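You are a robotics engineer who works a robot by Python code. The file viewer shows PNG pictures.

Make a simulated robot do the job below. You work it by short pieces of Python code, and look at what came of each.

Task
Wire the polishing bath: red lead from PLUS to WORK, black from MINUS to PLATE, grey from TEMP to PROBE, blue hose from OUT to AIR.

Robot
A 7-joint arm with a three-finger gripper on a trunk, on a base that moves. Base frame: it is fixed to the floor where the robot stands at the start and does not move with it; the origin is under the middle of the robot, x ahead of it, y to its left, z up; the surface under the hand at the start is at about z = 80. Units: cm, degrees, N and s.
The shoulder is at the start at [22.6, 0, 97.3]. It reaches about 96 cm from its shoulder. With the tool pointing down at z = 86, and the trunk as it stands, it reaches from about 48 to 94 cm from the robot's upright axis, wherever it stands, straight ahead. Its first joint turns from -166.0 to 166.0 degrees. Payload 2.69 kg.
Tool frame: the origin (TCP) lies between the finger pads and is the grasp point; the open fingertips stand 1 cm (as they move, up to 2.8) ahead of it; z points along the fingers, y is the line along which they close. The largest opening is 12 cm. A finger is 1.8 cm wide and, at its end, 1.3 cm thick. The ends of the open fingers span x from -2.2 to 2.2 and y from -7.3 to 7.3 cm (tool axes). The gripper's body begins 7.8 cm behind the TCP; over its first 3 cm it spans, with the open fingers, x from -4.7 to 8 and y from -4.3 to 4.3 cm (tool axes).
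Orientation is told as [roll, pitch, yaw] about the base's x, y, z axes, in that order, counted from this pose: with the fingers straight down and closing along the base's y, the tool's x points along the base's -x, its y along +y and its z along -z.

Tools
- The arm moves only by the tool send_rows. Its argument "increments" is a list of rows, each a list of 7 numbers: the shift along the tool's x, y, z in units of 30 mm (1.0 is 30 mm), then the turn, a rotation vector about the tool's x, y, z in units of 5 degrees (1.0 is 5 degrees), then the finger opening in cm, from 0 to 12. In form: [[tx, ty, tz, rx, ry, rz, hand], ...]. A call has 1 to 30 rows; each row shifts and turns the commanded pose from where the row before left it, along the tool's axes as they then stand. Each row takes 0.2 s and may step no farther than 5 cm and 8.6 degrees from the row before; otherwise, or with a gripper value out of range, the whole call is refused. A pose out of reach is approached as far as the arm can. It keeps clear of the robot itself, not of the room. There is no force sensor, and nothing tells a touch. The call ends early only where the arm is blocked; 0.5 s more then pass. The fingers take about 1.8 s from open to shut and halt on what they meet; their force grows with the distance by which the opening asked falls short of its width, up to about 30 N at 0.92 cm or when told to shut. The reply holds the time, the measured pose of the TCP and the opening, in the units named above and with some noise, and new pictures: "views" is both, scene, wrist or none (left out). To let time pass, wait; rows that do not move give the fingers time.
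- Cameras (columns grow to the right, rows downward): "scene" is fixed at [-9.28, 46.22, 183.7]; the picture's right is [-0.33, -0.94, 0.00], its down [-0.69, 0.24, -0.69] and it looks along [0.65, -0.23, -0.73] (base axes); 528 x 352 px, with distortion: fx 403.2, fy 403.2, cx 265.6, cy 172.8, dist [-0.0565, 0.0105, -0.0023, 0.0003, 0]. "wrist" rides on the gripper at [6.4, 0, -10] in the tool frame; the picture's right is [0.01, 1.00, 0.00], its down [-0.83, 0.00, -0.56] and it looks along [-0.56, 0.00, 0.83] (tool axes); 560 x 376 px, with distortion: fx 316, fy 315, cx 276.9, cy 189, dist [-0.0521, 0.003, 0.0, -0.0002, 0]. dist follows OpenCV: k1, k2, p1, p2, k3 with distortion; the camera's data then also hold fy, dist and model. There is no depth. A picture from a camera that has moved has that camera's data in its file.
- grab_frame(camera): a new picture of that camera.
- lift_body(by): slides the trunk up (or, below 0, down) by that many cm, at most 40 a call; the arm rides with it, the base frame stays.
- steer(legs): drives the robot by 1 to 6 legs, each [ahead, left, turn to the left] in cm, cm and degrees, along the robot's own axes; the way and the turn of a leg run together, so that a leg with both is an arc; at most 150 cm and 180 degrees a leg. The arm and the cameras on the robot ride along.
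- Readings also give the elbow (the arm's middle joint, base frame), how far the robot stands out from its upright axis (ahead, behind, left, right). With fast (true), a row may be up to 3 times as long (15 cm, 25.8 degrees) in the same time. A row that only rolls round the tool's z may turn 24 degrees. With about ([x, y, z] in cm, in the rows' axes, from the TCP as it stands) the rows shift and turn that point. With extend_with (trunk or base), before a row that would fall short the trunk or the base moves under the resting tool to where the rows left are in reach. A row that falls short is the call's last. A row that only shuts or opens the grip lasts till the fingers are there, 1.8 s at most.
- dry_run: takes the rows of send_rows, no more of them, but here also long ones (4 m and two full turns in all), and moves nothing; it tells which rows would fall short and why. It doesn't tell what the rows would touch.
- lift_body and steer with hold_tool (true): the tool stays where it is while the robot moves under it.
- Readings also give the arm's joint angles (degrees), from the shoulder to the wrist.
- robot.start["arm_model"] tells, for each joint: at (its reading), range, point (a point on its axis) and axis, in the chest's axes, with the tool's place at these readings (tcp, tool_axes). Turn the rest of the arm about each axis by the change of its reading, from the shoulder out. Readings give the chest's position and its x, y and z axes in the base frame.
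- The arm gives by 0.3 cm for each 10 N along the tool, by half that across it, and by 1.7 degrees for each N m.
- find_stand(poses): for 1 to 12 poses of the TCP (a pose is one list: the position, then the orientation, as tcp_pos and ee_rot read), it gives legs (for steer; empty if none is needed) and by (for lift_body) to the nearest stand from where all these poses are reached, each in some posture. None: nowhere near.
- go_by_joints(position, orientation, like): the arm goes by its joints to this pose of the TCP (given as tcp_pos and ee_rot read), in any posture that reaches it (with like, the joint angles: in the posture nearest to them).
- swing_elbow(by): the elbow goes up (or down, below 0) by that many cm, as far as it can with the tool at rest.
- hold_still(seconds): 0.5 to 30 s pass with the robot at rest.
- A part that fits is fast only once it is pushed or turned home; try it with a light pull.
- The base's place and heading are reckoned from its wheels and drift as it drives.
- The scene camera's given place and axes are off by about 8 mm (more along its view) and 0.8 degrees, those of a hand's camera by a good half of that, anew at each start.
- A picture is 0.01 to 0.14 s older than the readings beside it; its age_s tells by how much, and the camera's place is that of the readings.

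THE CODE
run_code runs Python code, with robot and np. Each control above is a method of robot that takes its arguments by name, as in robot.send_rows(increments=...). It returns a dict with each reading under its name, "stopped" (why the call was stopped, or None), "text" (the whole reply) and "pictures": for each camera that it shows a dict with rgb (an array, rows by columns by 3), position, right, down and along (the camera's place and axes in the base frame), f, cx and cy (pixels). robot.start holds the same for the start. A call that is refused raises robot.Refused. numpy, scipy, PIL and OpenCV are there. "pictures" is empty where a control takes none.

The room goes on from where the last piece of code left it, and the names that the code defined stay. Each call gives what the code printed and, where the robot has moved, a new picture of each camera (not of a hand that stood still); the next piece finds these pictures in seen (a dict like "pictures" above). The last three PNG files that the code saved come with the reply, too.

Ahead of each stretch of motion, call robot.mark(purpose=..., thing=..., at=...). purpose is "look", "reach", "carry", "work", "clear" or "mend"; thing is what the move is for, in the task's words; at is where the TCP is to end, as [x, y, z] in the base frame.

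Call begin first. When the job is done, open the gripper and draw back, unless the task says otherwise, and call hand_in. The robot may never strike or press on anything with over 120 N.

Request:
begin()

```text
The code runs in /workdir/runs/start0.
time: 0.0
tcp_pos: [43.14, 28.21, 99.92]
ee_rot: [-0.1, 0.1, -0.2]
grip_width: 11.97
joint angles: [8.8, 106.6, -56.5, 116.8, -58.3, 110.1, -61.1]
elbow: [56.44, -2.18, 109.74]
trunk travel left (down, up): [-55.0, 6.3]
robot x, y, heading: [0.03, -0.03, -0.3]
stands out: [64.1, 30.6, 36.4, 30.6]
chest position: [12.6, 0.08, 97.32]
chest axes: [[1.0, 0.0, 0.0], [0.0, 1.0, 0.0], [0.0, 0.0, 1.0]]
at 0 s; pictures: scene, wrist
```

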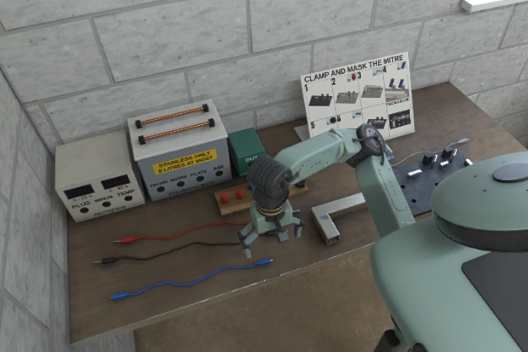

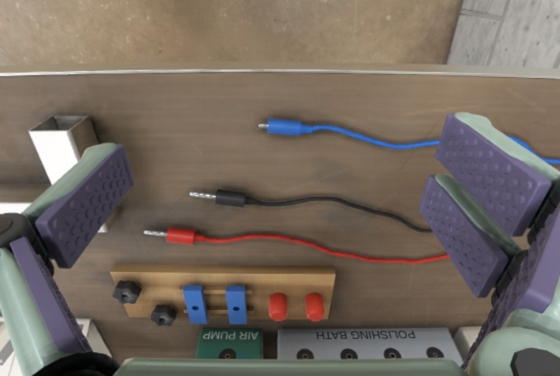

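```python
import cv2, numpy as np
from PIL import Image
print(robot.start.keys())
print(robot.start['arm_model'])
for k,p in robot.start['pictures'].items():
    print(k,{a:b for a,b in p.items() if a!='rgb'})
def up(p,box,s,name):
    im=p['rgb'] if isinstance(p,dict) else p
    x0,y0,x1,y1=box
    Image.fromarray(im[y0:y1,x0:x1]).resize((int((x1-x0)*s),int((y1-y0)*s)),Image.LANCZOS).save(name)
S0=robot.start['pictures']['scene'];W0=robot.start['pictures']['wrist']
up(S0,(40,90,320,320),5,'a.png')
up(W0,(0,0,560,376),2.5,'b.png')
up(S0,(260,30,528,280),4,'c.png')
```

```text
dict_keys(['stopped', 'text', 'time', 'tcp_pos', 'ee_rot', 'grip_width', 'joint angles', 'elbow', 'trunk travel left (down, up)', 'robot x, y, heading', 'stands out', 'chest position', 'chest axes', 'pictures', 'arm_model'])
{'at': [8.79, 106.57, -56.52, 116.84, -58.29, 110.07, -61.13], 'range': [[-164.0, 164.0], [-66.0, 124.0], [-147.0, 147.0], [2.0, 147.0], [-164.0, 164.0], [-115.0, 115.0], [-172.0, 172.0]], 'point': [[10.0, 0.0, 10.0], [10.0, 0.0, 0.0], [20.23, -1.58, 3.08], [44.0, -2.28, 12.13], [41.72, 8.09, 17.82], [30.64, 28.24, 26.22], [30.64, 28.24, 19.22]], 'axis': [[0.0, 0.0, -1.0], [-0.1528, -0.9883, 0.0], [0.9472, -0.1465, 0.2852], [-0.3194, -0.5087, 0.7995], [-0.4526, 0.8231, 0.343], [-0.8761, -0.482, 0.0007], [-0.0005, -0.0004, -1.0]], 'slides': [False, False, False, False, False, False, False], 'tcp': [30.63, 28.23, 2.68], 'tool_axes': [[-1.0, 0.0009, 0.0005], [0.0009, 1.0, -0.0004], [-0.0005, -0.0004, -1.0]]}
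scene {'position': array([ -9.28,  46.22, 183.7 ]), 'right': array([-0.3311, -0.9436,  0.    ]), 'down': array([-0.6862,  0.2407, -0.6864]), 'along': array([ 0.6477, -0.2273, -0.7272]), 'f': 403.2, 'cx': 265.6, 'cy': 172.8, 'fy': 403.2, 'dist': array([-0.0565,  0.0105, -0.0023,  0.0003,  0.    ]), 'model': 'radial', 'age_s': 0.089}
wrist {'position': array([ 36.81,  28.24, 109.98]), 'right': array([-0.0018,  1.    , -0.0014]), 'down': array([0.8322, 0.0022, 0.5544]), 'along': array([ 5.544e-01, -2.000e-04, -8.322e-01]), 'f': 316.0, 'cx': 276.9, 'cy': 189.0, 'fy': 315.0, 'dist': array([-0.0521,  0.003 ,  0.    , -0.0002,  0.    ]), 'model': 'radial', 'age_s': 0.029}
at 0 s; pictures: a.png, b.png, c.png
```

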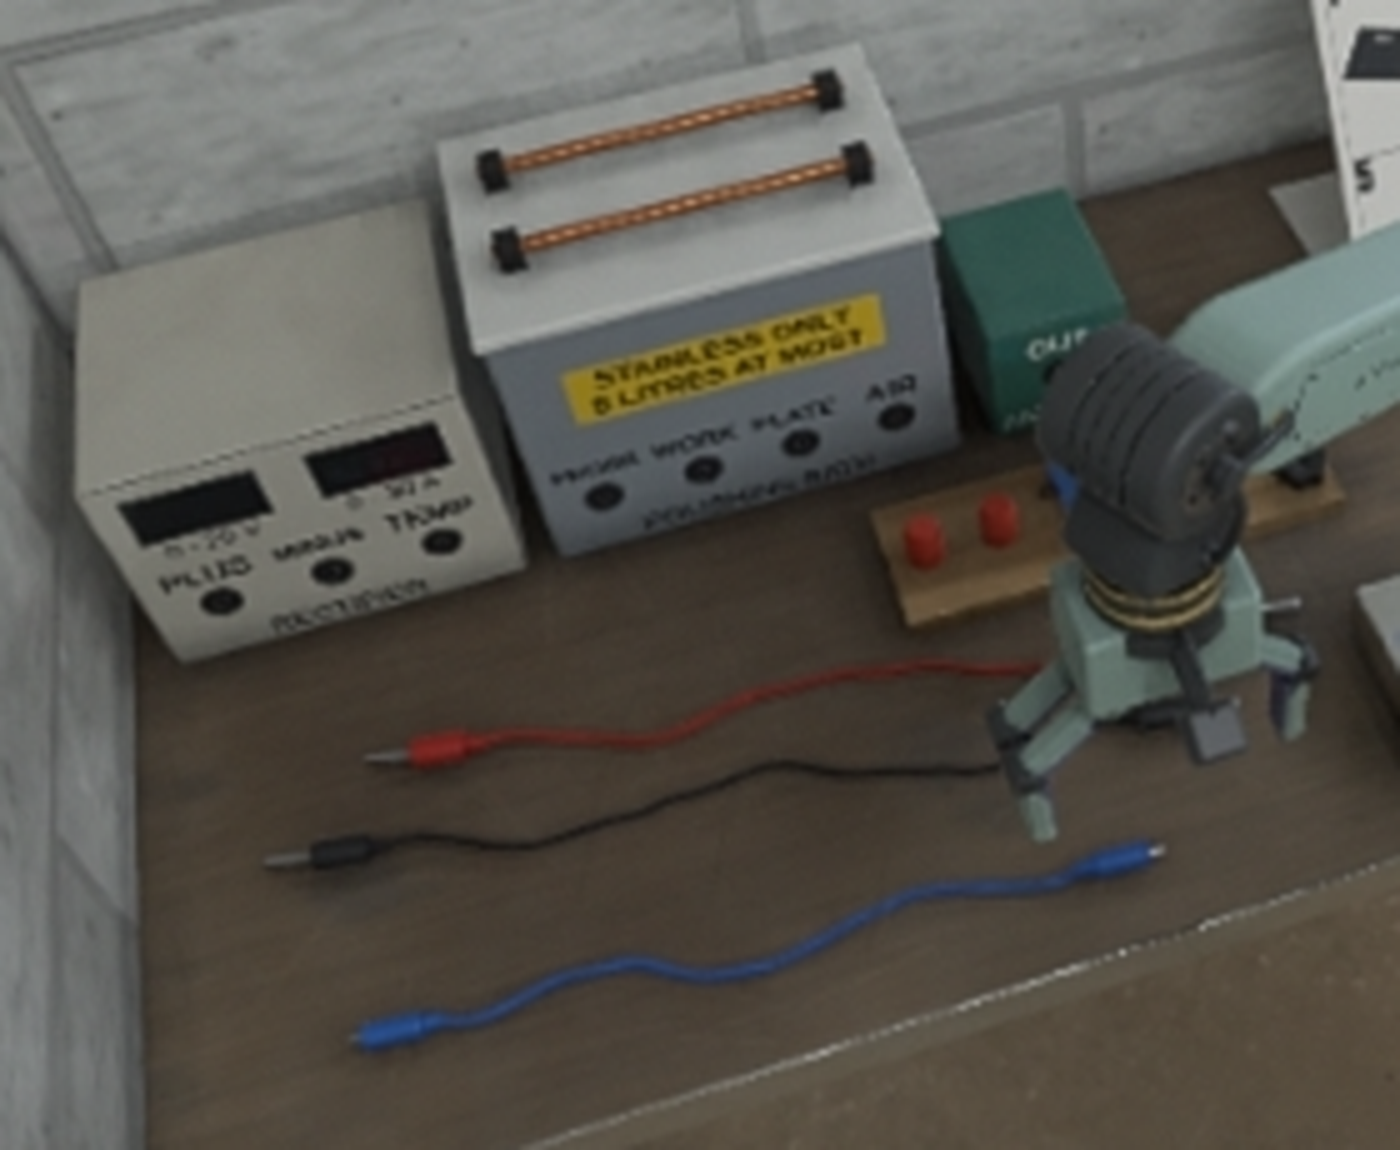

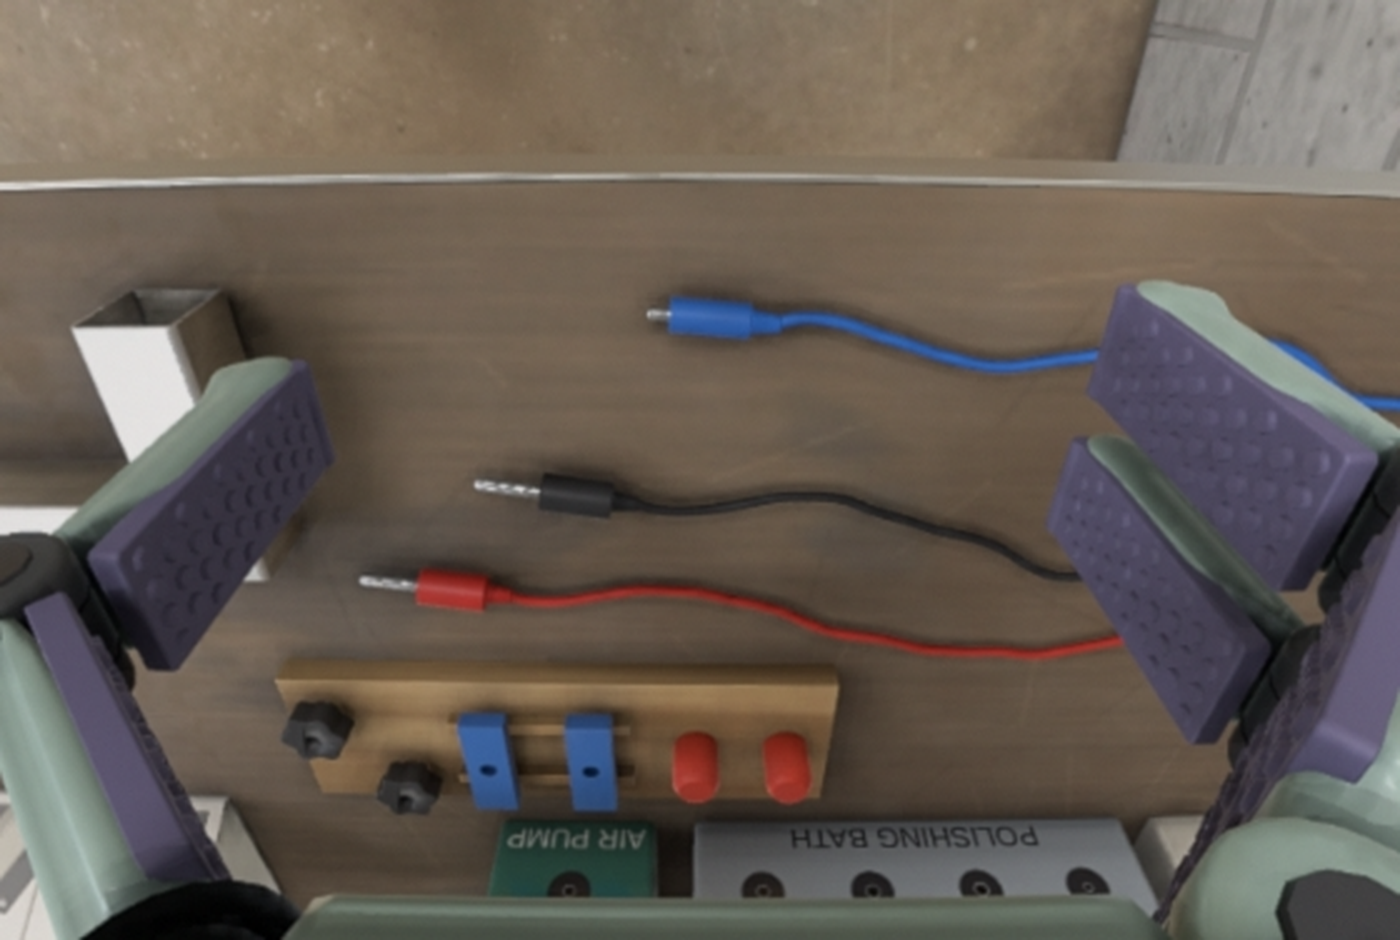

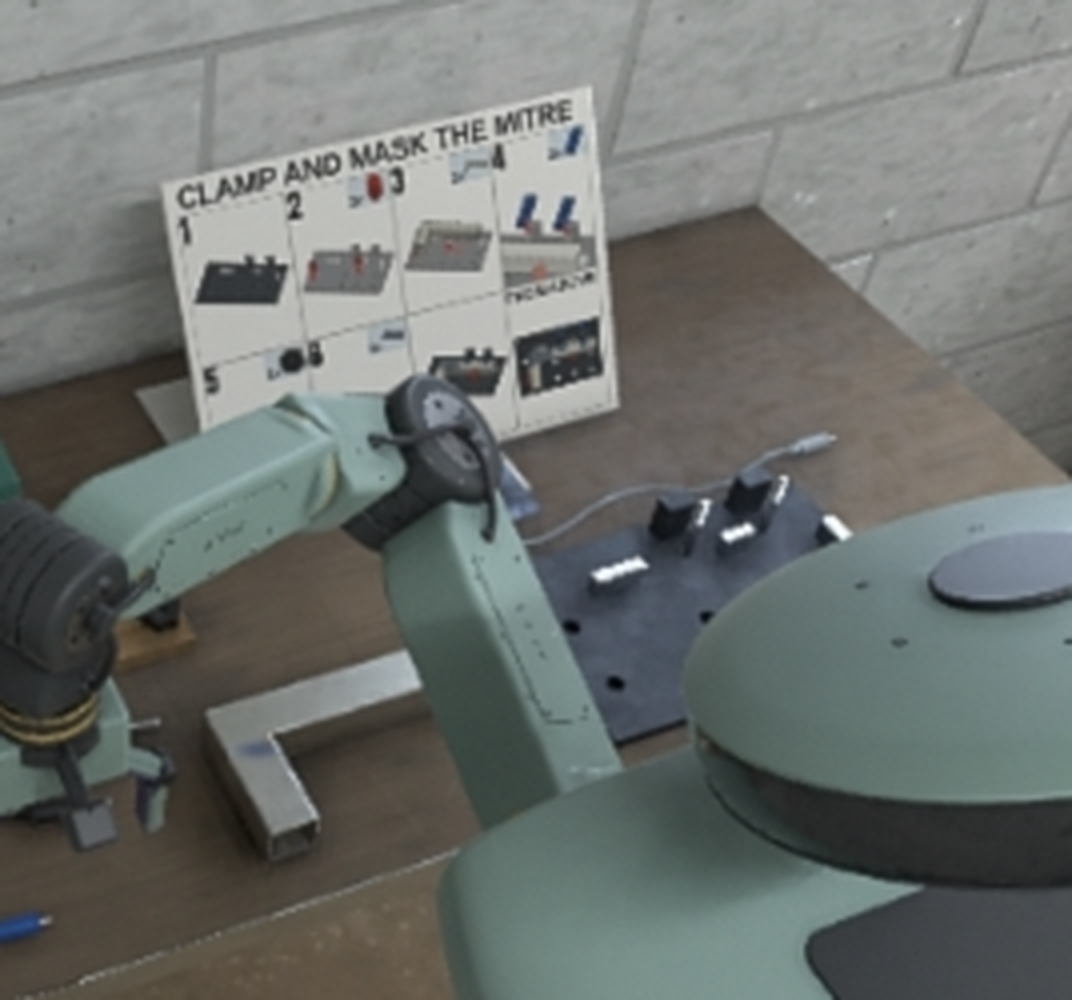

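```python
from scipy.spatial.transform import Rotation as Rot
def Kof(p): return np.array([[p['f'],0,p['cx']],[0,p.get('fy',p['f']),p['cy']],[0,0,1.]])
def Rof(p): return np.array([p['right'],p['down'],p['along']],float)
def ray(p,uv):
    n=cv2.undistortPoints(np.array([[uv]],float),Kof(p),np.array(p['dist'],float))[0,0]
    d=Rof(p).T@np.array([n[0],n[1],1.]); return np.array(p['position'],float),d/np.linalg.norm(d)
def onz(p,uv,z):
    o,d=ray(p,uv); return o+d*(z-o[2])/d[2]
def onx(p,uv,x):
    o,d=ray(p,uv); return o+d*(x-o[0])/d[0]
def proj(p,X):
    X=np.atleast_2d(np.array(X,float)); c=(X-p['position'])@Rof(p).T
    return cv2.projectPoints(c,np.zeros(3),np.zeros(3),Kof(p),np.array(p['dist'],float))[0][:,0]
def tri(*obs):
    A=np.zeros((3,3));b=np.zeros(3);rs=[]
    for p,uv in obs:
        o,d=ray(p,uv);M=np.eye(3)-np.outer(d,d);A+=M;b+=M@o;rs.append((o,M))
    X=np.linalg.solve(A,b);return X,[round(float(np.linalg.norm(M@(X-o))),2) for o,M in rs]
np.set_printoptions(precision=2,suppress=True,linewidth=160)
a=lambda u,v:(40+(u+.5)/5-.5,90+(v+.5)/5-.5)
b=lambda u,v:((u+.5)/2.5-.5,(v+.5)/2.5-.5)
c=lambda u,v:(260+(u+.5)/4-.5,30+(v+.5)/4-.5)
for n,s,w in [('PROBE',(603,496),(1088,886)),('WORK',(703,469),(981,888)),('PLATE',(800,442),(872,890)),('AIR',(896,416),(763,890)),
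   ('bluetip',(1165,850),(647,315)),('redtip',(1300,603),(360,580)),('board',(905,625),(838,660)),('cap1',(925,525),(788,782)),('cap2',(998,505),(695,782)),('bathL',(562,556),(1120,818))]:
    print(n,tri((S0,a(*s)),(W0,b(*w))))
for n,s in [('rectL',(185,661)),('rectR',(526,567)),('bathL',(562,556)),('bathR',(960,443)),('pumpL',(998,436)),('wall',(135,640)),('wall2',(146,1140)),('edge',(520,1148)),('edge2',(1399,864))]:
    print(n,onz(S0,a(*s),80))
for n,s in [('red tip',(367,759)),('red f',(410,752)),('red b',(465,745)),('blk tip',(264,863)),('blk f',(312,857)),('blk b',(370,849)),('blue tip',(350,1040)),('blue f',(360,1038)),('blue b',(420,1027))]:
    print(n,onz(S0,a(*s),80.8))
for n,s in [('red tip',(360,580)),('red f',(418,587)),('red b',(486,593)),('red s',(512,597)),('blk tip',(475,485)),('blk f',(541,492)),('blk b',(613,499)),('blue tip',(647,315)),('blue f',(670,316)),('blue b',(752,321)),('blue s',(782,323))]:
    print(n,onz(W0,b(*s),80.8))
for n,s in [('grey tip',(836,437)),('grey f',(828,439)),('grey b',(800,447)),('g',(740,475)),('g',(620,490)),('g',(530,542))]:
    print(n,onz(S0,c(*s),80.8))
```

```text
PROBE (array([80.76, 50.38, 87.01]), [0.52, 0.52])
WORK (array([80.74, 44.04, 87.1 ]), [0.68, 0.68])
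PLATE (array([81.05, 37.76, 87.  ]), [0.82, 0.82])
AIR (array([81.56, 31.43, 86.68]), [0.99, 0.99])
bluetip (array([44.08, 26.39, 90.43]), [0.94, 0.94])
redtip (array([70.21,  6.23, 71.51]), [0.69, 0.69])
board (array([66.29, 34.75, 83.8 ]), [1.09, 1.09])
cap1 (array([71.44, 32.14, 86.82]), [1.09, 1.09])
cap2 (array([72.28, 27.37, 86.1 ]), [1.17, 1.17])
bathL (array([80.16, 53.81, 83.13]), [0.45, 0.45])
rectL [82.67 78.28 80.  ]
rectR [83.32 56.24 80.  ]
bathL [83.48 53.82 80.  ]
bathR [84.57 25.88 80.  ]
pumpL [84.33 23.18 80.  ]
wall [85.5  81.37 80.  ]
wall2 [50.02 81.4  80.  ]
edge [43.2  62.22 80.  ]
edge2 [43.71 10.89 80.  ]
red tip [70.57 67.54 80.8 ]
red f [70.23 64.97 80.8 ]
red b [69.66 61.69 80.8 ]
blk tip [65.07 74.02 80.8 ]
blk f [64.58 71.27 80.8 ]
blk b [64.03 67.95 80.8 ]
blue tip [51.99 70.15 80.8 ]
blue f [51.94 69.61 80.8 ]
blue b [51.55 66.37 80.8 ]
red tip [62.65 11.8  80.8 ]
red f [63.08 14.62 80.8 ]
red b [63.45 17.96 80.8 ]
red s [63.7  19.23 80.8 ]
blk tip [56.91 18.42 80.8 ]
blk f [57.29 21.36 80.8 ]
blk b [57.67 24.6  80.8 ]
blue tip [48.77 26.42 80.8 ]
blue f [48.81 27.32 80.8 ]
blue b [49.01 30.55 80.8 ]
blue s [49.09 31.73 80.8 ]
grey tip [ 73.28 -65.95  80.8 ]
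grey f [ 73.3  -65.01  80.8 ]
grey b [ 73.26 -61.64  80.8 ]
g [ 71.9  -53.65  80.8 ]
g [ 73.94 -41.66  80.8 ]
g [ 70.86 -30.07  80.8 ]
at 0 s; pictures: none, as the robot has not moved
```

```python
R0=np.diag([-1.,1,-1])
def R_of(rpy): return Rot.from_euler('xyz',rpy,degrees=True).as_matrix()@R0
def rpy_of(R): return Rot.from_matrix(R@R0).as_euler('xyz',degrees=True)
SH={}
def snap(cam,n=6,name=None):
    rs=[robot.grab_frame(camera=cam) for i in range(n)]
    ps=[r['pictures'][cam] for r in rs]
    p=dict(ps[-1]); p['rgb']=np.clip(np.mean([q['rgb'].astype(float) for q in ps],0)+.5,0,255).astype(np.uint8)
    for k in ('position','right','down','along'): p[k]=np.mean([q[k] for q in ps],0)
    if 'tcp_pos' in rs[0]:
        p['tcp']=np.mean([r['tcp_pos'] for r in rs],0)
        p['R']=Rot.from_matrix(np.array([R_of(r['ee_rot']) for r in rs])).mean().as_matrix()
        p['grip']=np.mean([r['grip_width'] for r in rs]); p['sd']=np.std([r['tcp_pos'] for r in rs],0)
        p['q']=np.mean([r['joint angles'] for r in rs],0)
    p['last']=rs[-1]
    if name: SH[name]=p
    return p
W0=snap('wrist',8,'W0'); S0=snap('scene',8,'S0')
print(W0['last']['text']); print(W0.get('tcp'),W0.get('sd'),W0['position'])
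def zoom(p,box,s,name,pts=None,step=10,gam=1.0,lines=None):
    im=p['rgb'] if isinstance(p,dict) else p
    x0,y0,x1,y1=[int(v) for v in box]
    x0=max(x0,0);y0=max(y0,0);x1=min(x1,im.shape[1]);y1=min(y1,im.shape[0])
    z=cv2.resize(im[y0:y1,x0:x1],None,fx=s,fy=s,interpolation=cv2.INTER_CUBIC)
    if gam!=1: z=(255*(z/255.)**gam).astype(np.uint8)
    z=np.ascontiguousarray(z)
    f=lambda u,v:((u-x0+.5)*s-.5,(v-y0+.5)*s-.5)
    for u in range((x0//step+1)*step,x1,step):
        X=int(round(f(u,0)[0])); cv2.line(z,(X,0),(X,8),(255,255,0),1); cv2.putText(z,str(u),(X-12,20),0,.38,(255,255,0),1,cv2.LINE_AA)
    for v in range((y0//step+1)*step,y1,step):
        Y=int(round(f(0,v)[1])); cv2.line(z,(0,Y),(8,Y),(255,255,0),1); cv2.putText(z,str(v),(10,Y+4),0,.38,(255,255,0),1,cv2.LINE_AA)
    if pts is not None:
        for u,v in pts:
            X,Y=f(u,v); cv2.drawMarker(z,(int(round(X)),int(round(Y))),(0,255,0),cv2.MARKER_CROSS,9,1)
    if lines is not None:
        for L in lines:
            P=np.array([f(u,v) for u,v in L]); cv2.polylines(z,[np.round(P*16).astype(np.int32)],False,(0,255,255),1,cv2.LINE_AA,4)
    if name: Image.fromarray(z).save(name)
    return z
zoom(W0,(130,105,330,255),7,'a.png',gam=.8)
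zoom(W0,(400,100,560,310),6,'b.png')
zoom(W0,(0,130,160,290),7,'c.png')
P=[[69,63,83,0,-15,90],[80,74,88,0,-15,0],[65,25,83,0,-15,-90],[63,69,83,0,-15,90],[70,-22,83,0,-15,90],[49,29,83,0,-15,-90],[80,19,88,0,-15,0],[52,62,83,0,-15,90]]
print(robot.find_stand(poses=P)['text'])
print(robot.find_stand(poses=P[:4])['text'])
```

```text
taken
None None [ 36.81  28.24 109.98]
legs: None
by: None
legs: [[15.0, 30.0, 0.0]]
by: 0.0
at 0 s; pictures: scene, wrist, a.png, b.png, c.png
```

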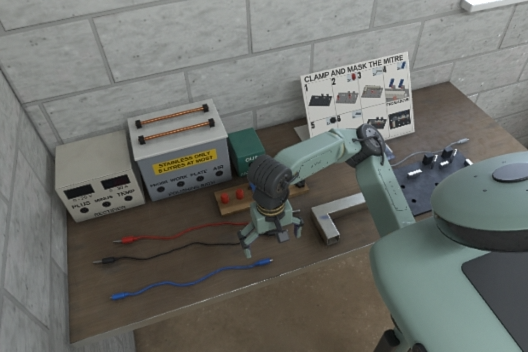

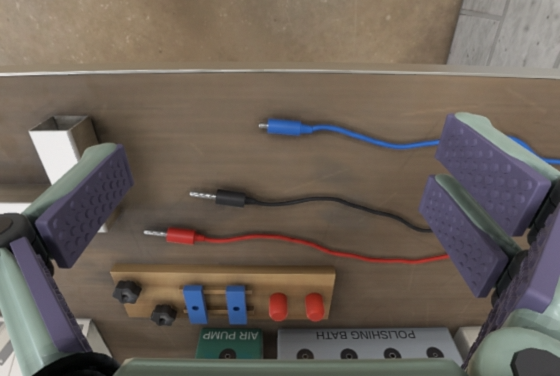

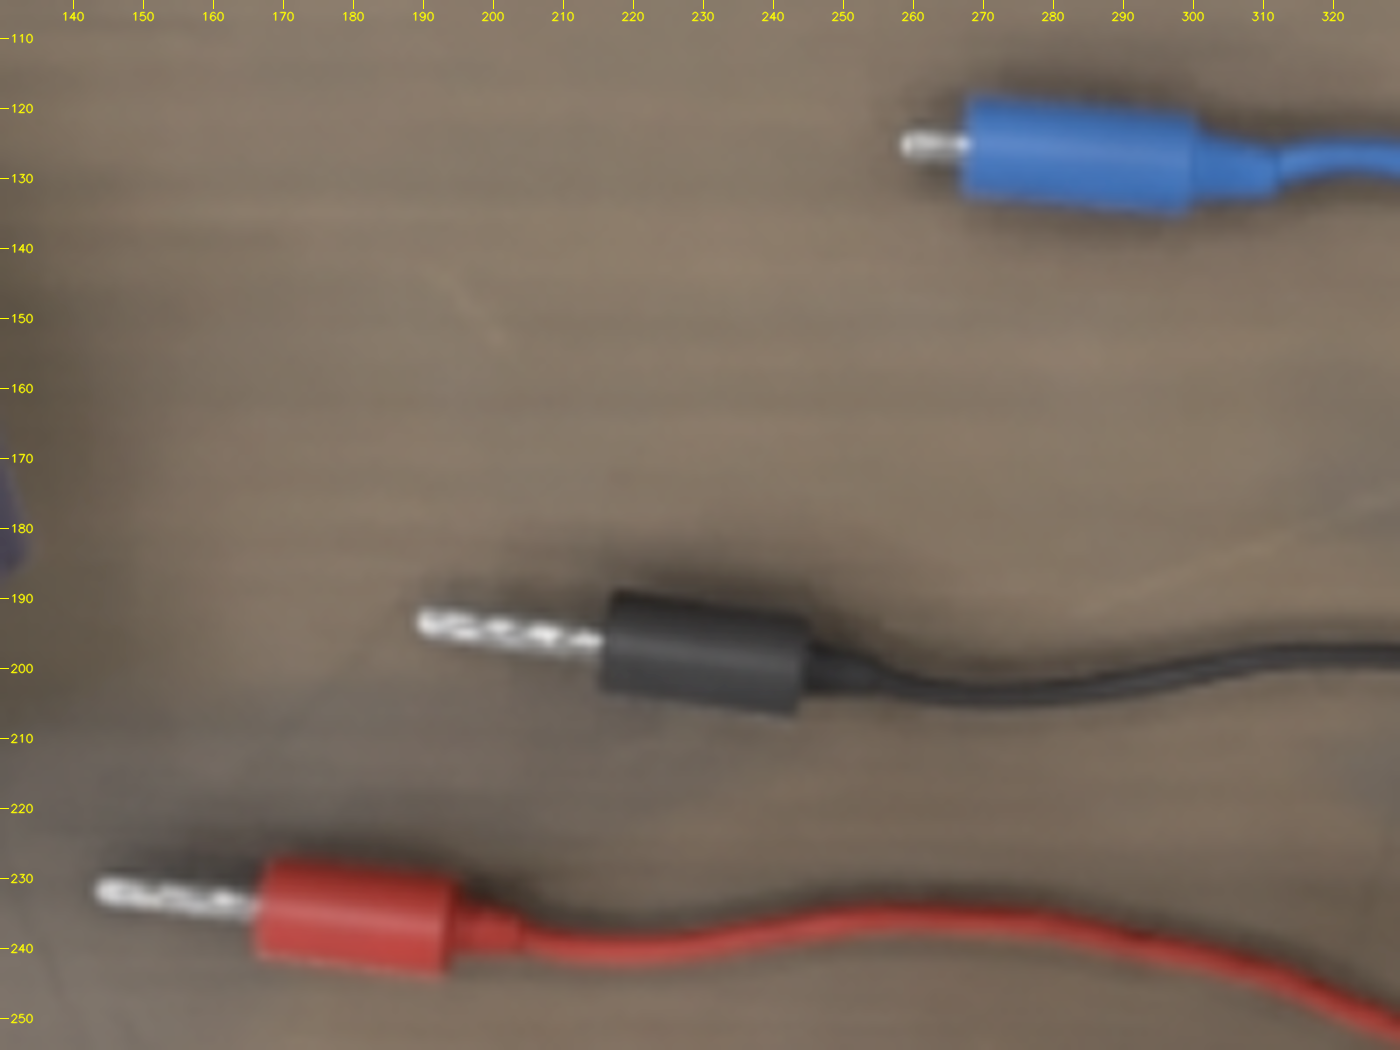

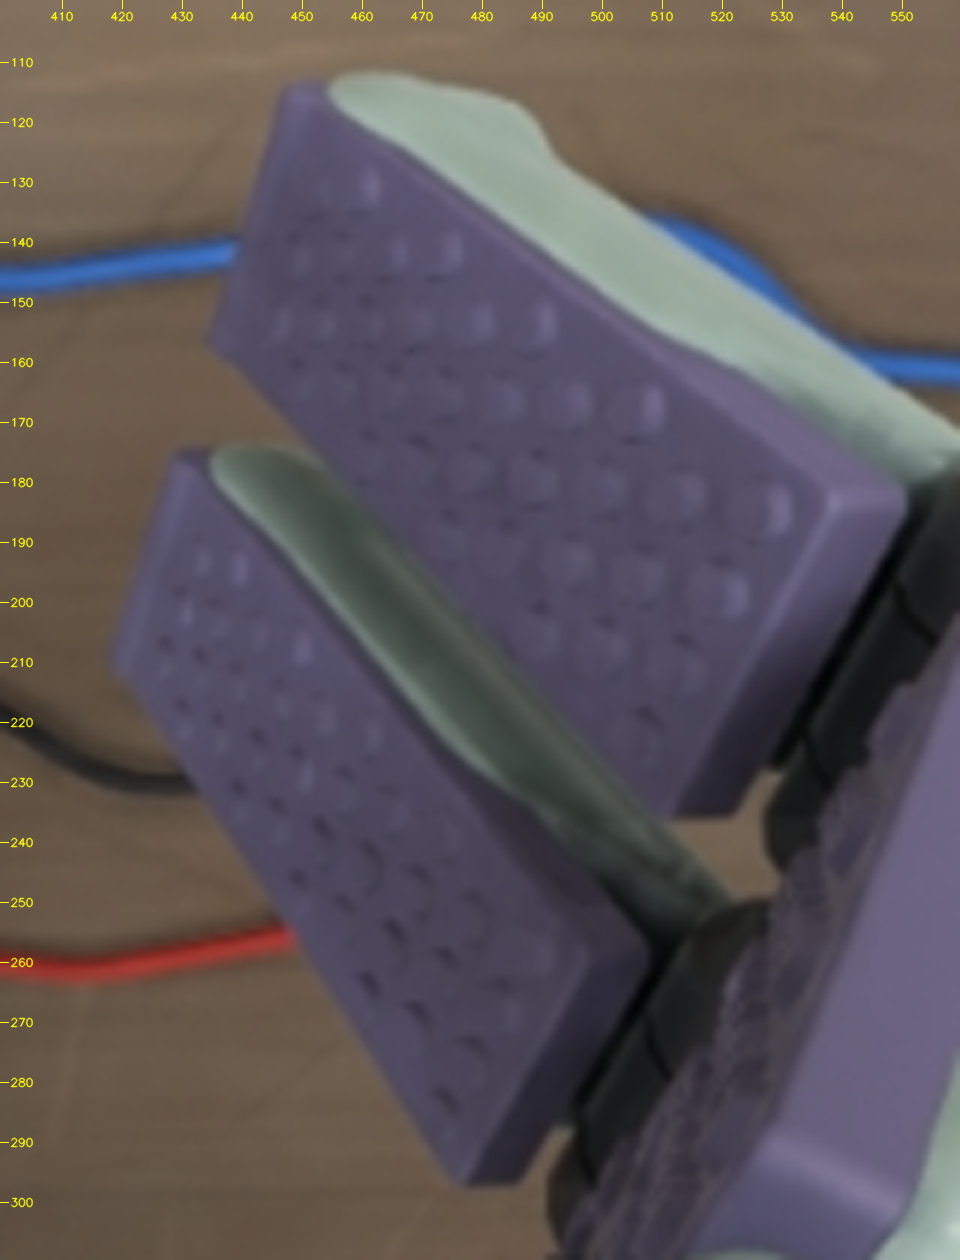

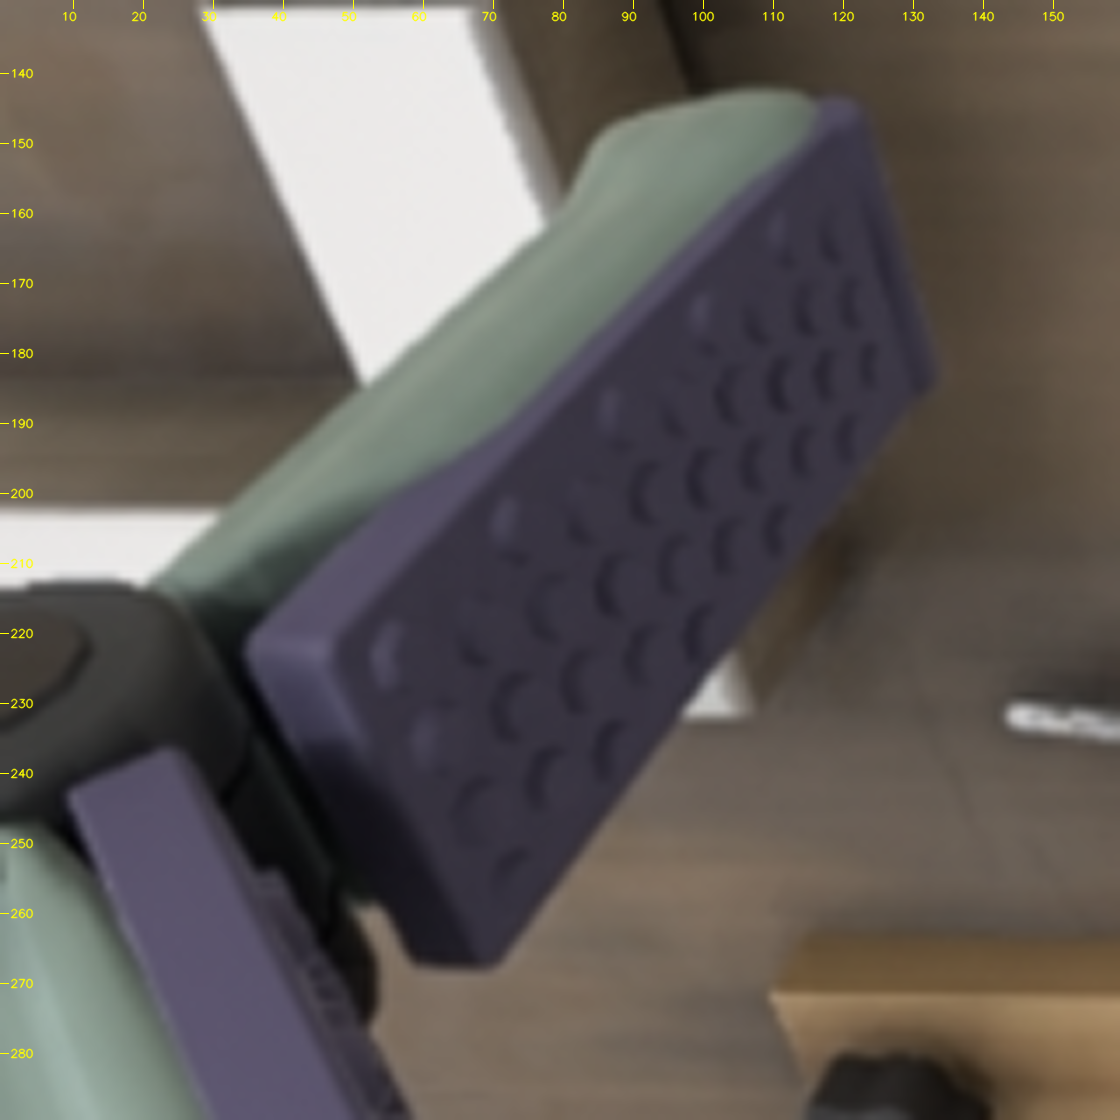

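```python
from scipy.optimize import least_squares
st=robot.start
Rt0=R_of(st['ee_rot']); t0=np.array(st['tcp_pos'])
pw=st['pictures']['wrist']
CN_t=Rt0.T@(pw['position']-t0); CN_R=Rof(pw)@Rt0   # nominal mount: rows right,down,along in the tool frame
print(CN_t,'\n',np.round(CN_R,4).tolist())
KW=Kof(pw);DW=np.array(pw['dist'])
def camT(par):
    return dict(position=CN_t+par[:3],**dict(zip(('right','down','along'),Rot.from_rotvec(np.radians(par[3:6])).as_matrix()@CN_R)),f=316.,fy=315.,cx=276.9,cy=189.,dist=DW)
pad_obs=np.array([(447,114),(434,158),(537,181),(510,236),(428.5,175),(418,211),(497,257),(476,297),(122.5,144),(133.7,185),(48,222),(70.5,267.5)])
def pads(g,zt,L,w=.9,c=1.3):
    out=[]
    for xc,y in ((c,g/2),(-c,g/2),(0,-g/2)):
        out+=[(xc+w,y,zt),(xc-w,y,zt),(xc+w,y,zt-L),(xc-w,y,zt-L)]
    return np.array(out)
cn=camT(np.zeros(6))
for i,uv in enumerate(pad_obs):
    o,d=ray(cn,uv); y=6 if i<8 else -6
    print(o+d*(y-o[1])/d[1])
f=lambda v:np.r_[(proj(camT(v[:6]),pads(11.97,1.0,v[6],v[7],v[8]))-pad_obs).ravel(),v[:3]/.3,v[3:6]/.35,(v[7]-.9)/.05,(v[8]-1.3)/.05]
s=least_squares(f,[0,0,0,0,0,0,4,.9,1.3]);print(s.x,s.fun)
# arm model
AM=st['arm_model']
def fk(q,full=False):
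    T=np.eye(4);pts=[]
    for i in range(7):
        ax=np.array(AM['axis'][i]);ax=ax/np.linalg.norm(ax);p=np.array(AM['point'][i])
        pts.append(T[:3,:3]@p+T[:3,3])
        R=Rot.from_rotvec(ax*np.radians(q[i]-AM['at'][i])).as_matrix()
        M=np.eye(4);M[:3,:3]=R;M[:3,3]=p-R@p;T=T@M
    pos=T[:3,:3]@np.array(AM['tcp'])+T[:3,3];R=T[:3,:3]@np.array(AM['tool_axes']).T
    return (pos,R,np.array(pts)) if full else (pos,R)
print(fk(AM['at'],True))
for i,p in enumerate(P): print(p,robot.find_stand(poses=[p])['text'].replace('\n',' '))
# heights of the boxes
a=lambda u,v:(40+(u+.5)/5-.5,90+(v+.5)/5-.5)
for n,uv,x in [('rect topL',(80,497),82.7),('rect topR',(458,398),83.3),('bath lidL',(474,350),83),('bath lidR',(938,228),84),('pump',(992,342),84.3),('PLUS',(221,601),82.8),('MINUS',(332,571),83),('TEMP',(441,541),83.2),('PROBE',(603,496),83.6),('WORK',(703,469),83.85),('PLATE',(800,442),84.1),('AIR',(896,416),84.35)]:
    print(n,onx(S0,a(*uv),x))
```

```text
[  6.35  -0.01 -10.05] 
 [[0.0053, 1.0, -0.0003], [-0.8312, 0.0041, -0.5559], [-0.5558, 0.0032, 0.8312]]
[2.51 6.   0.49]
[0.77 6.   0.46]
[ 2.64  6.   -4.12]
[ 1.01  6.   -4.19]
[0.01 6.   0.48]
[-1.74  6.    0.41]
[ 0.21  6.   -4.15]
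[-1.44  6.   -4.2 ]
[ 1.02 -6.    1.04]
[-0.86 -6.    0.99]
[ 1.1  -6.   -3.82]
[-0.6  -6.   -3.85]
[-0.54 -0.24  0.23 -1.17 -0.31 -0.05  4.67  0.86  1.26] [ 0.73 -0.02  1.01 -1.18 -0.16 -0.14 -1.73  0.25  1.14 -0.41  0.99 -1.72 -0.2   0.92 -0.91  1.09 -0.59  0.38 -1.12 -1.66  0.26 -0.49  1.13  1.76 -1.8  -0.79
  0.75 -3.35 -0.88 -0.13 -0.73 -0.75]
(array([30.63, 28.23,  2.68]), array([[-1.,  0., -0.],
       [ 0.,  1., -0.],
       [ 0., -0., -1.]]), array([[10.  ,  0.  , 10.  ],
       [10.  ,  0.  ,  0.  ],
       [20.23, -1.58,  3.08],
       [44.  , -2.28, 12.13],
       [41.72,  8.09, 17.82],
       [30.64, 28.24, 26.22],
       [30.64, 28.24, 19.22]]))
[69, 63, 83, 0, -15, 90] legs: [[7.5, 15.0, 0.0]] by: 0.0
[80, 74, 88, 0, -15, 0] legs: [[22.5, 30.0, 0.0]] by: 0.0
[65, 25, 83, 0, -15, -90] legs: [] by: 0.0
[63, 69, 83, 0, -15, 90] legs: [[15.0, 15.0, 0.0]] by: 0.0
[70, -22, 83, 0, -15, 90] legs: [] by: 0.0
[49, 29, 83, 0, -15, -90] legs: [] by: 0.0
[80, 19, 88, 0, -15, 0] legs: [] by: 0.0
[52, 62, 83, 0, -15, 90] legs: [[0.0, 7.5, 0.0]] by: 0.0
rect topL [82.7  78.87 96.21]
rect topR [83.3  56.77 96.39]
bath lidL [ 83.    54.96 100.16]
bath lidR [ 84.    26.16 100.47]
pump [84.3  23.14 89.25]
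PLUS [82.8  74.55 84.53]
MINUS [83.   67.65 84.53]
TEMP [83.2  60.72 84.58]
PROBE [83.6  50.17 84.58]
WORK [83.85 43.49 84.52]
PLATE [84.1  36.86 84.52]
AIR [84.35 30.16 84.46]
at 0 s; pictures: scene, wrist
```

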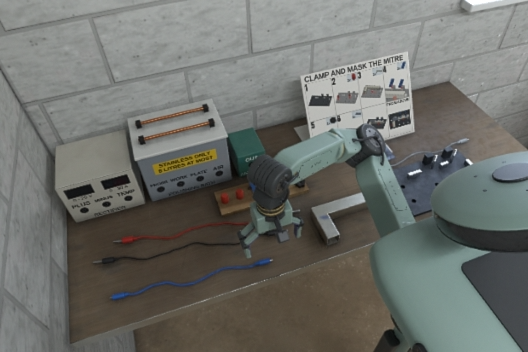

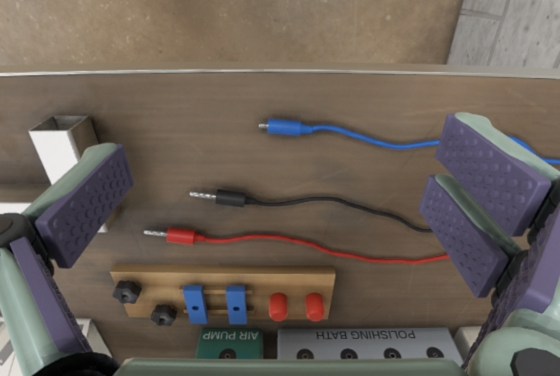

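```python
RNG=np.array(AM['range'])
def ik(pos,R,q0,base=(0,0,0),cz=97.32,w=0.02,qref=None):
    Rb=Rot.from_euler('z',base[2],degrees=True).as_matrix()
    ch=np.array([base[0],base[1],0])+Rb@np.array([12.57,0,cz])
    pl=Rb.T@(np.array(pos)-ch);Rl=Rb.T@R
    mid=RNG.mean(1);half=(RNG[:,1]-RNG[:,0])/2
    def f(q):
        p,Rr=fk(q);return np.r_[p-pl,30*Rot.from_matrix(Rr@Rl.T).as_rotvec(),0.15*((q-mid)/half)**5,w*.02*(q-(q0 if qref is None else qref))]
    s=least_squares(f,np.clip(q0,RNG[:,0]+.1,RNG[:,1]-.1),bounds=(RNG[:,0],RNG[:,1]))
    p,Rr,pts=fk(s.x,True)
    return s.x,np.linalg.norm(s.fun[:6]),ch+Rb@pts[3]
PS={'redL':[69.5,63,83,0,-15,97],'PLUS':[80,74.5,86.5,0,-15,0],'redR':[65,25,83,0,-15,-95],'WORK':[81,43.5,86.5,0,-15,0],'blkL':[64,69,83,0,-15,80],'greyL':[70,-22,83,0,-15,90],'blueR':[49,29,83,0,-15,-93],'OUT':[81,19,86.5,0,-15,0],'blueL':[52,62,83,0,-15,85]}
for base in [(5,28,0),(5,40,0)]:
  for nm,q0 in [('noflip',np.array([8.8,90,-56,100,-58,100,-120.])),('flip',np.array([8.8,90,-56,100,122,-100,40.]))]:
    print(base,nm)
    for k,p in PS.items():
        q,e,el=ik(p[:3],R_of(p[3:]),q0,base);print('  ',k,np.round(q),round(e,2),np.round(el))
```

```text
(5, 28, 0) noflip
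   redL [  15.   93.  -80.  110.  -90.   84. -172.] 7.2 [ 63.  22. 100.]
   PLUS [ -16.  102.  -91.   57.  -94.   92. -108.] 0.0 [ 60.  41. 105.]
   redR [ 61. 108. -85. 126. -78.  98. -20.] 0.0 [ 47.  -0. 109.]
   WORK [  34.  102.  -82.  101.  -91.   90. -112.] 0.0 [ 59.  11. 105.]
   blkL [   7.   94.  -81.  103.  -88.   84. -163.] 0.0 [ 64.  27. 100.]
   greyL [  80.  124. -147.   70. -164.  -64. -153.] 18.37 [ 35.  -3. 115.]
   blueR [ 60. 108. -75. 147. -65.  99.   1.] 2.32 [ 47.   0. 109.]
   OUT [  64.   99.  -79.  105.  -89.   87. -138.] 0.0 [ 46.  -2. 103.]
   blueL [  15.   94.  -78.  128.  -86.   84. -151.] 0.0 [ 63.  22. 101.]
(5, 28, 0) flip
   redL [ 15.  94. -81.  99.  99. -83. -13.] 0.0 [ 63.  22. 100.]
   PLUS [-16. 102. -90.  57.  85. -92.  72.] 0.0 [ 60.  41. 105.]
   redR [ 61. 109. -86. 126. 103. -96. 160.] 0.0 [ 47.   0. 109.]
   WORK [ 34. 101. -82. 101.  89. -90.  68.] 0.0 [ 59.  11. 105.]
   blkL [  7.  95. -81. 103.  92. -83.  17.] 0.0 [ 64.  27. 101.]
   greyL [  70.  100.  -99.   35.  116. -102. -124.] 0.0 [ 43.  -4. 103.]
   blueR [ 66. 124. -77. 147. 120. -84. 172.] 2.34 [ 43.   3. 118.]
   OUT [ 64.  99. -79. 105.  91. -87.  42.] 0.0 [ 46.  -2. 103.]
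   blueL [ 15.  95. -78. 128.  94. -83.  29.] 0.0 [ 63.  22. 101.]
(5, 40, 0) noflip
   redL [  29.   88.  -75.  122.  -90.   92. -172.] 9.23 [61. 25. 97.]
   PLUS [   5.  103.  -87.   82.  -92.   92. -103.] 0.0 [ 63.  40. 105.]
   redR [ 77. 107. -85. 124. -83.  97. -38.] 0.0 [ 38.   7. 108.]
   WORK [  50.  100.  -80.  106.  -90.   88. -123.] 0.0 [ 53.  15. 104.]
   blkL [  26.   92.  -78.  118.  -86.   85. -167.] 0.0 [61. 27. 99.]
   greyL [  84.  121. -147.   62. -164.  -62. -158.] 21.83 [ 33.   8. 113.]
   blueR [ 91. 107. -74. 147. -72.  98. -30.] 2.71 [ 30.   6. 109.]
   OUT [  73.   97.  -79.   97.  -88.   86. -155.] 0.0 [ 41.   7. 103.]
   blueL [  37.   90.  -73.  142.  -82.   86. -158.] 0.0 [58. 21. 99.]
(5, 40, 0) flip
   redL [ 34.  94. -80. 111. 102. -84. -19.] 0.0 [ 59.  23. 100.]
   PLUS [  5. 102. -86.  82.  87. -92.  77.] 0.0 [ 63.  40. 105.]
   redR [ 78. 107. -85. 124.  98. -96. 142.] 0.0 [ 38.   7. 108.]
   WORK [ 50. 100. -80. 106.  90. -89.  57.] 0.0 [ 53.  15. 104.]
   blkL [ 26.  94. -79. 118.  96. -83.  13.] 0.0 [ 61.  27. 101.]
   greyL [  64.   95.  -76.   11.   86. -102. -141.] 6.64 [ 47.   9. 101.]
   blueR [ 92. 109. -74. 147. 109. -96. 150.] 2.7 [ 30.   6. 110.]
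   OUT [ 73.  98. -79.  97.  92. -86.  25.] 0.0 [ 41.   7. 103.]
   blueL [ 38.  94. -74. 142. 100. -82.  21.] 0.0 [ 58.  21. 101.]
at 0 s; pictures: none, as the robot has not moved
```

```python
PS={'redL':[69.5,63,83,0,-15,81],'PLUS':[80,74.5,86.5,0,-15,0],'blkL':[64,69,83,0,-15,80],'redR':[65,25,83,0,-15,-97]}
q0=np.array([8.8,90,-56,100,-58,100,-120.])
for base in [(8,15,0),(8,20,0),(8,25,0),(8,30,0),(3,20,0),(3,25,0),(8,20,15),(8,25,-15)]:
  for cz in (97.32,):
    print(base,cz)
    for k,p in PS.items():
        q,e,el=ik(p[:3],R_of(p[3:]),q0,base,cz);print('  ',k,np.round(q),round(e,2),np.round(el))
print([onz(W0,uv,80) for uv in [(0,74),(280,70),(440,73),(555,77)]])
zoom(S0,(60,250,420,352),4,'a.png',step=20,gam=.7)
```

```text
(8, 15, 0) 97.32
   redL [  -4.   94.  -82.   87.  -89.   83. -169.] 0.0 [ 66.  21. 100.]
   PLUS [ -48.  100.  -98.   11.  -94.   88. -121.] 1.75 [ 52.  44. 103.]
   blkL [ -14.   95.  -84.   83.  -90.   83. -162.] 0.0 [ 64.  27. 101.]
   redR [ 40. 108. -85. 125. -72.  98.   1.] 0.0 [ 59.  -4. 109.]
(8, 20, 0) 97.32
   redL [   3.   94.  -81.   95.  -88.   84. -169.] 0.0 [ 67.  21. 100.]
   PLUS [ -33.  101.  -93.   36.  -95.   92. -112.] 0.0 [ 58.  42. 104.]
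   blkL [  -6.   95.  -83.   93.  -90.   83. -160.] 0.0 [ 66.  27. 101.]
   redR [ 49. 108. -84. 128. -73.  98.  -4.] 0.0 [ 56.  -4. 109.]
(8, 25, 0) 97.32
   redL [  11.   93.  -80.  103.  -88.   84. -169.] 0.0 [ 66.  21. 100.]
   PLUS [ -20.  102.  -92.   56.  -93.   92. -104.] 0.0 [ 62.  40. 105.]
   blkL [   2.   95.  -82.  102.  -89.   83. -159.] 0.0 [ 66.  27. 101.]
   redR [ 58. 108. -83. 130. -75.  98. -11.] 0.0 [ 52.  -2. 109.]
(8, 30, 0) 97.32
   redL [  19.   92.  -79.  109.  -87.   85. -170.] 0.0 [66. 22. 99.]
   PLUS [ -10.  103.  -90.   69.  -93.   92. -101.] 0.0 [ 64.  40. 105.]
   blkL [  10.   94.  -80.  110.  -88.   83. -159.] 0.0 [ 66.  27. 101.]
   redR [ 67. 108. -83. 131. -77.  98. -18.] 0.0 [ 47.   0. 109.]
(3, 20, 0) 97.32
   redL [   3.   93.  -81.   89.  -90.   84. -172.] 1.57 [ 62.  22. 100.]
   PLUS [ -43.  100.  -95.   11.  -95.   88. -127.] 1.16 [ 49.  47. 103.]
   blkL [  -6.   95.  -83.   86.  -89.   83. -168.] 0.0 [ 61.  27. 101.]
   redR [ 46. 108. -87. 119. -75.  98. -10.] 0.0 [ 52.  -2. 109.]
(3, 25, 0) 97.32
   redL [  10.   92.  -79.   97.  -90.   85. -172.] 1.63 [62. 22. 99.]
   PLUS [ -26.  101.  -92.   39.  -95.   91. -116.] 0.0 [ 56.  44. 104.]
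   blkL [   2.   94.  -82.   95.  -89.   83. -167.] 0.0 [ 62.  27. 100.]
   redR [ 54. 108. -86. 121. -77.  98. -16.] 0.0 [ 48.  -1. 109.]
(8, 20, 15) 97.32
   redL [  28.   93.  -80.  103.  -88.   84. -170.] 0.0 [ 66.  21. 100.]
   PLUS [  -4.  102.  -91.   57.  -93.   92. -105.] 0.0 [ 62.  41. 105.]
   blkL [  18.   95.  -81.  103.  -89.   83. -160.] 0.0 [ 66.  27. 101.]
   redR [ 74. 108. -84. 129. -75.  98. -13.] 0.0 [ 50.  -2. 109.]
(8, 25, -15) 97.32
   redL [ -13.   94.  -81.   93.  -88.   84. -170.] 0.0 [ 66.  21. 100.]
   PLUS [ -53.  101.  -93.   26.  -96.   91. -117.] 0.0 [ 55.  44. 104.]
   blkL [ -22.   95.  -83.   91.  -90.   83. -161.] 0.0 [ 65.  27. 101.]
   redR [ 32. 108. -85. 126. -73.  98.  -4.] 0.0 [ 56.  -4. 109.]
[array([43.61,  1.76, 80.  ]), array([43.64, 28.5 , 80.  ]), array([43.72, 43.4 , 80.  ]), array([43.77, 54.88, 80.  ])]
at 0 s; pictures: a.png
```

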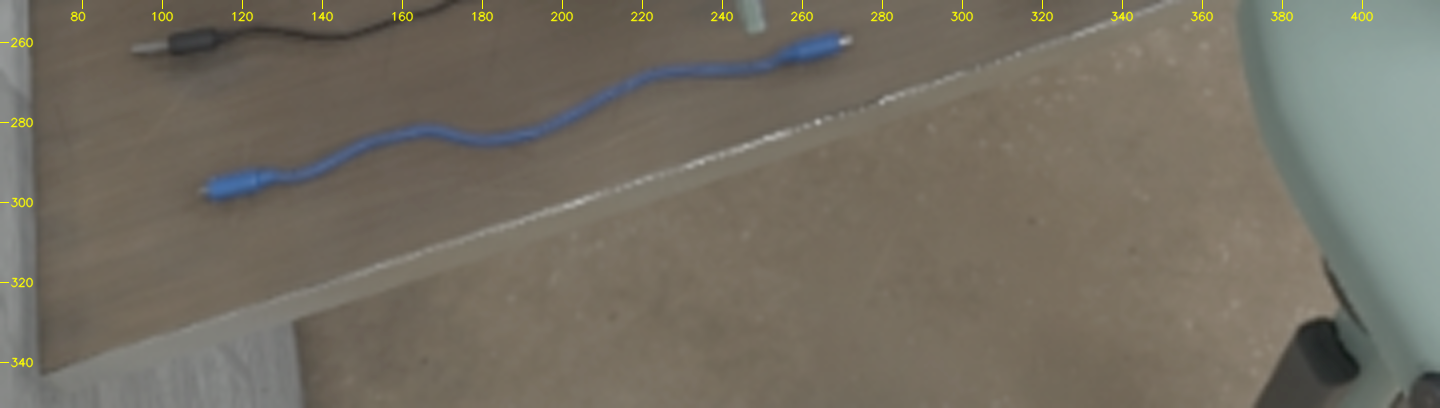

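```python
robot.mark(purpose="reach",thing="red lead, left plug",at=[69.5,62.5,83.3])
r=robot.steer(legs=[[10,24,0]])
print(r['text'])
ps=[robot.grab_frame(camera='wrist')['pictures']['wrist'] for i in range(4)]
for p in ps: print(p['position'].tolist(),p['along'].tolist(),p['age_s'],np.abs(p['rgb'].astype(int)-ps[0]['rgb']).mean())
W1=snap('wrist',6,'W1');S1=snap('scene',6,'S1')
zoom(W1,(0,0,560,376),2.5,'a.png',step=20)
zoom(S1,(0,60,528,352),2.7,'b.png',step=20)
```

```text
time: 2.7
tcp_pos: [52.88, 51.84, 100.01]
ee_rot: [-0.1, 0.1, -0.2]
grip_width: 11.97
joint angles: [8.8, 106.6, -56.5, 116.8, -58.3, 110.1, -61.1]
elbow: [66.11, 21.1, 109.29]
trunk travel left (down, up): [-55.0, 6.3]
robot x, y, heading: [9.34, 23.46, -0.1]
stands out: [64.1, 30.6, 36.4, 30.6]
chest position: [22.16, 23.61, 97.24]
chest axes: [[1.0, -0.001, 0.0], [0.001, 1.0, -0.0001], [0.0, 0.0001, 1.0]]
[46.47, 51.8, 109.96] [0.5561, -0.0011, -0.8311] 0.021 0.0
[46.47, 51.8, 109.96] [0.5561, -0.0011, -0.8311] 0.021 7.2619285081053695
[46.47, 51.8, 109.96] [0.5561, -0.0011, -0.8311] 0.021 3.620472391084093
[46.47, 51.8, 109.96] [0.5561, -0.0011, -0.8311] 0.021 4.556557117527862
at 3 s; pictures: scene, wrist, a.png, b.png
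```

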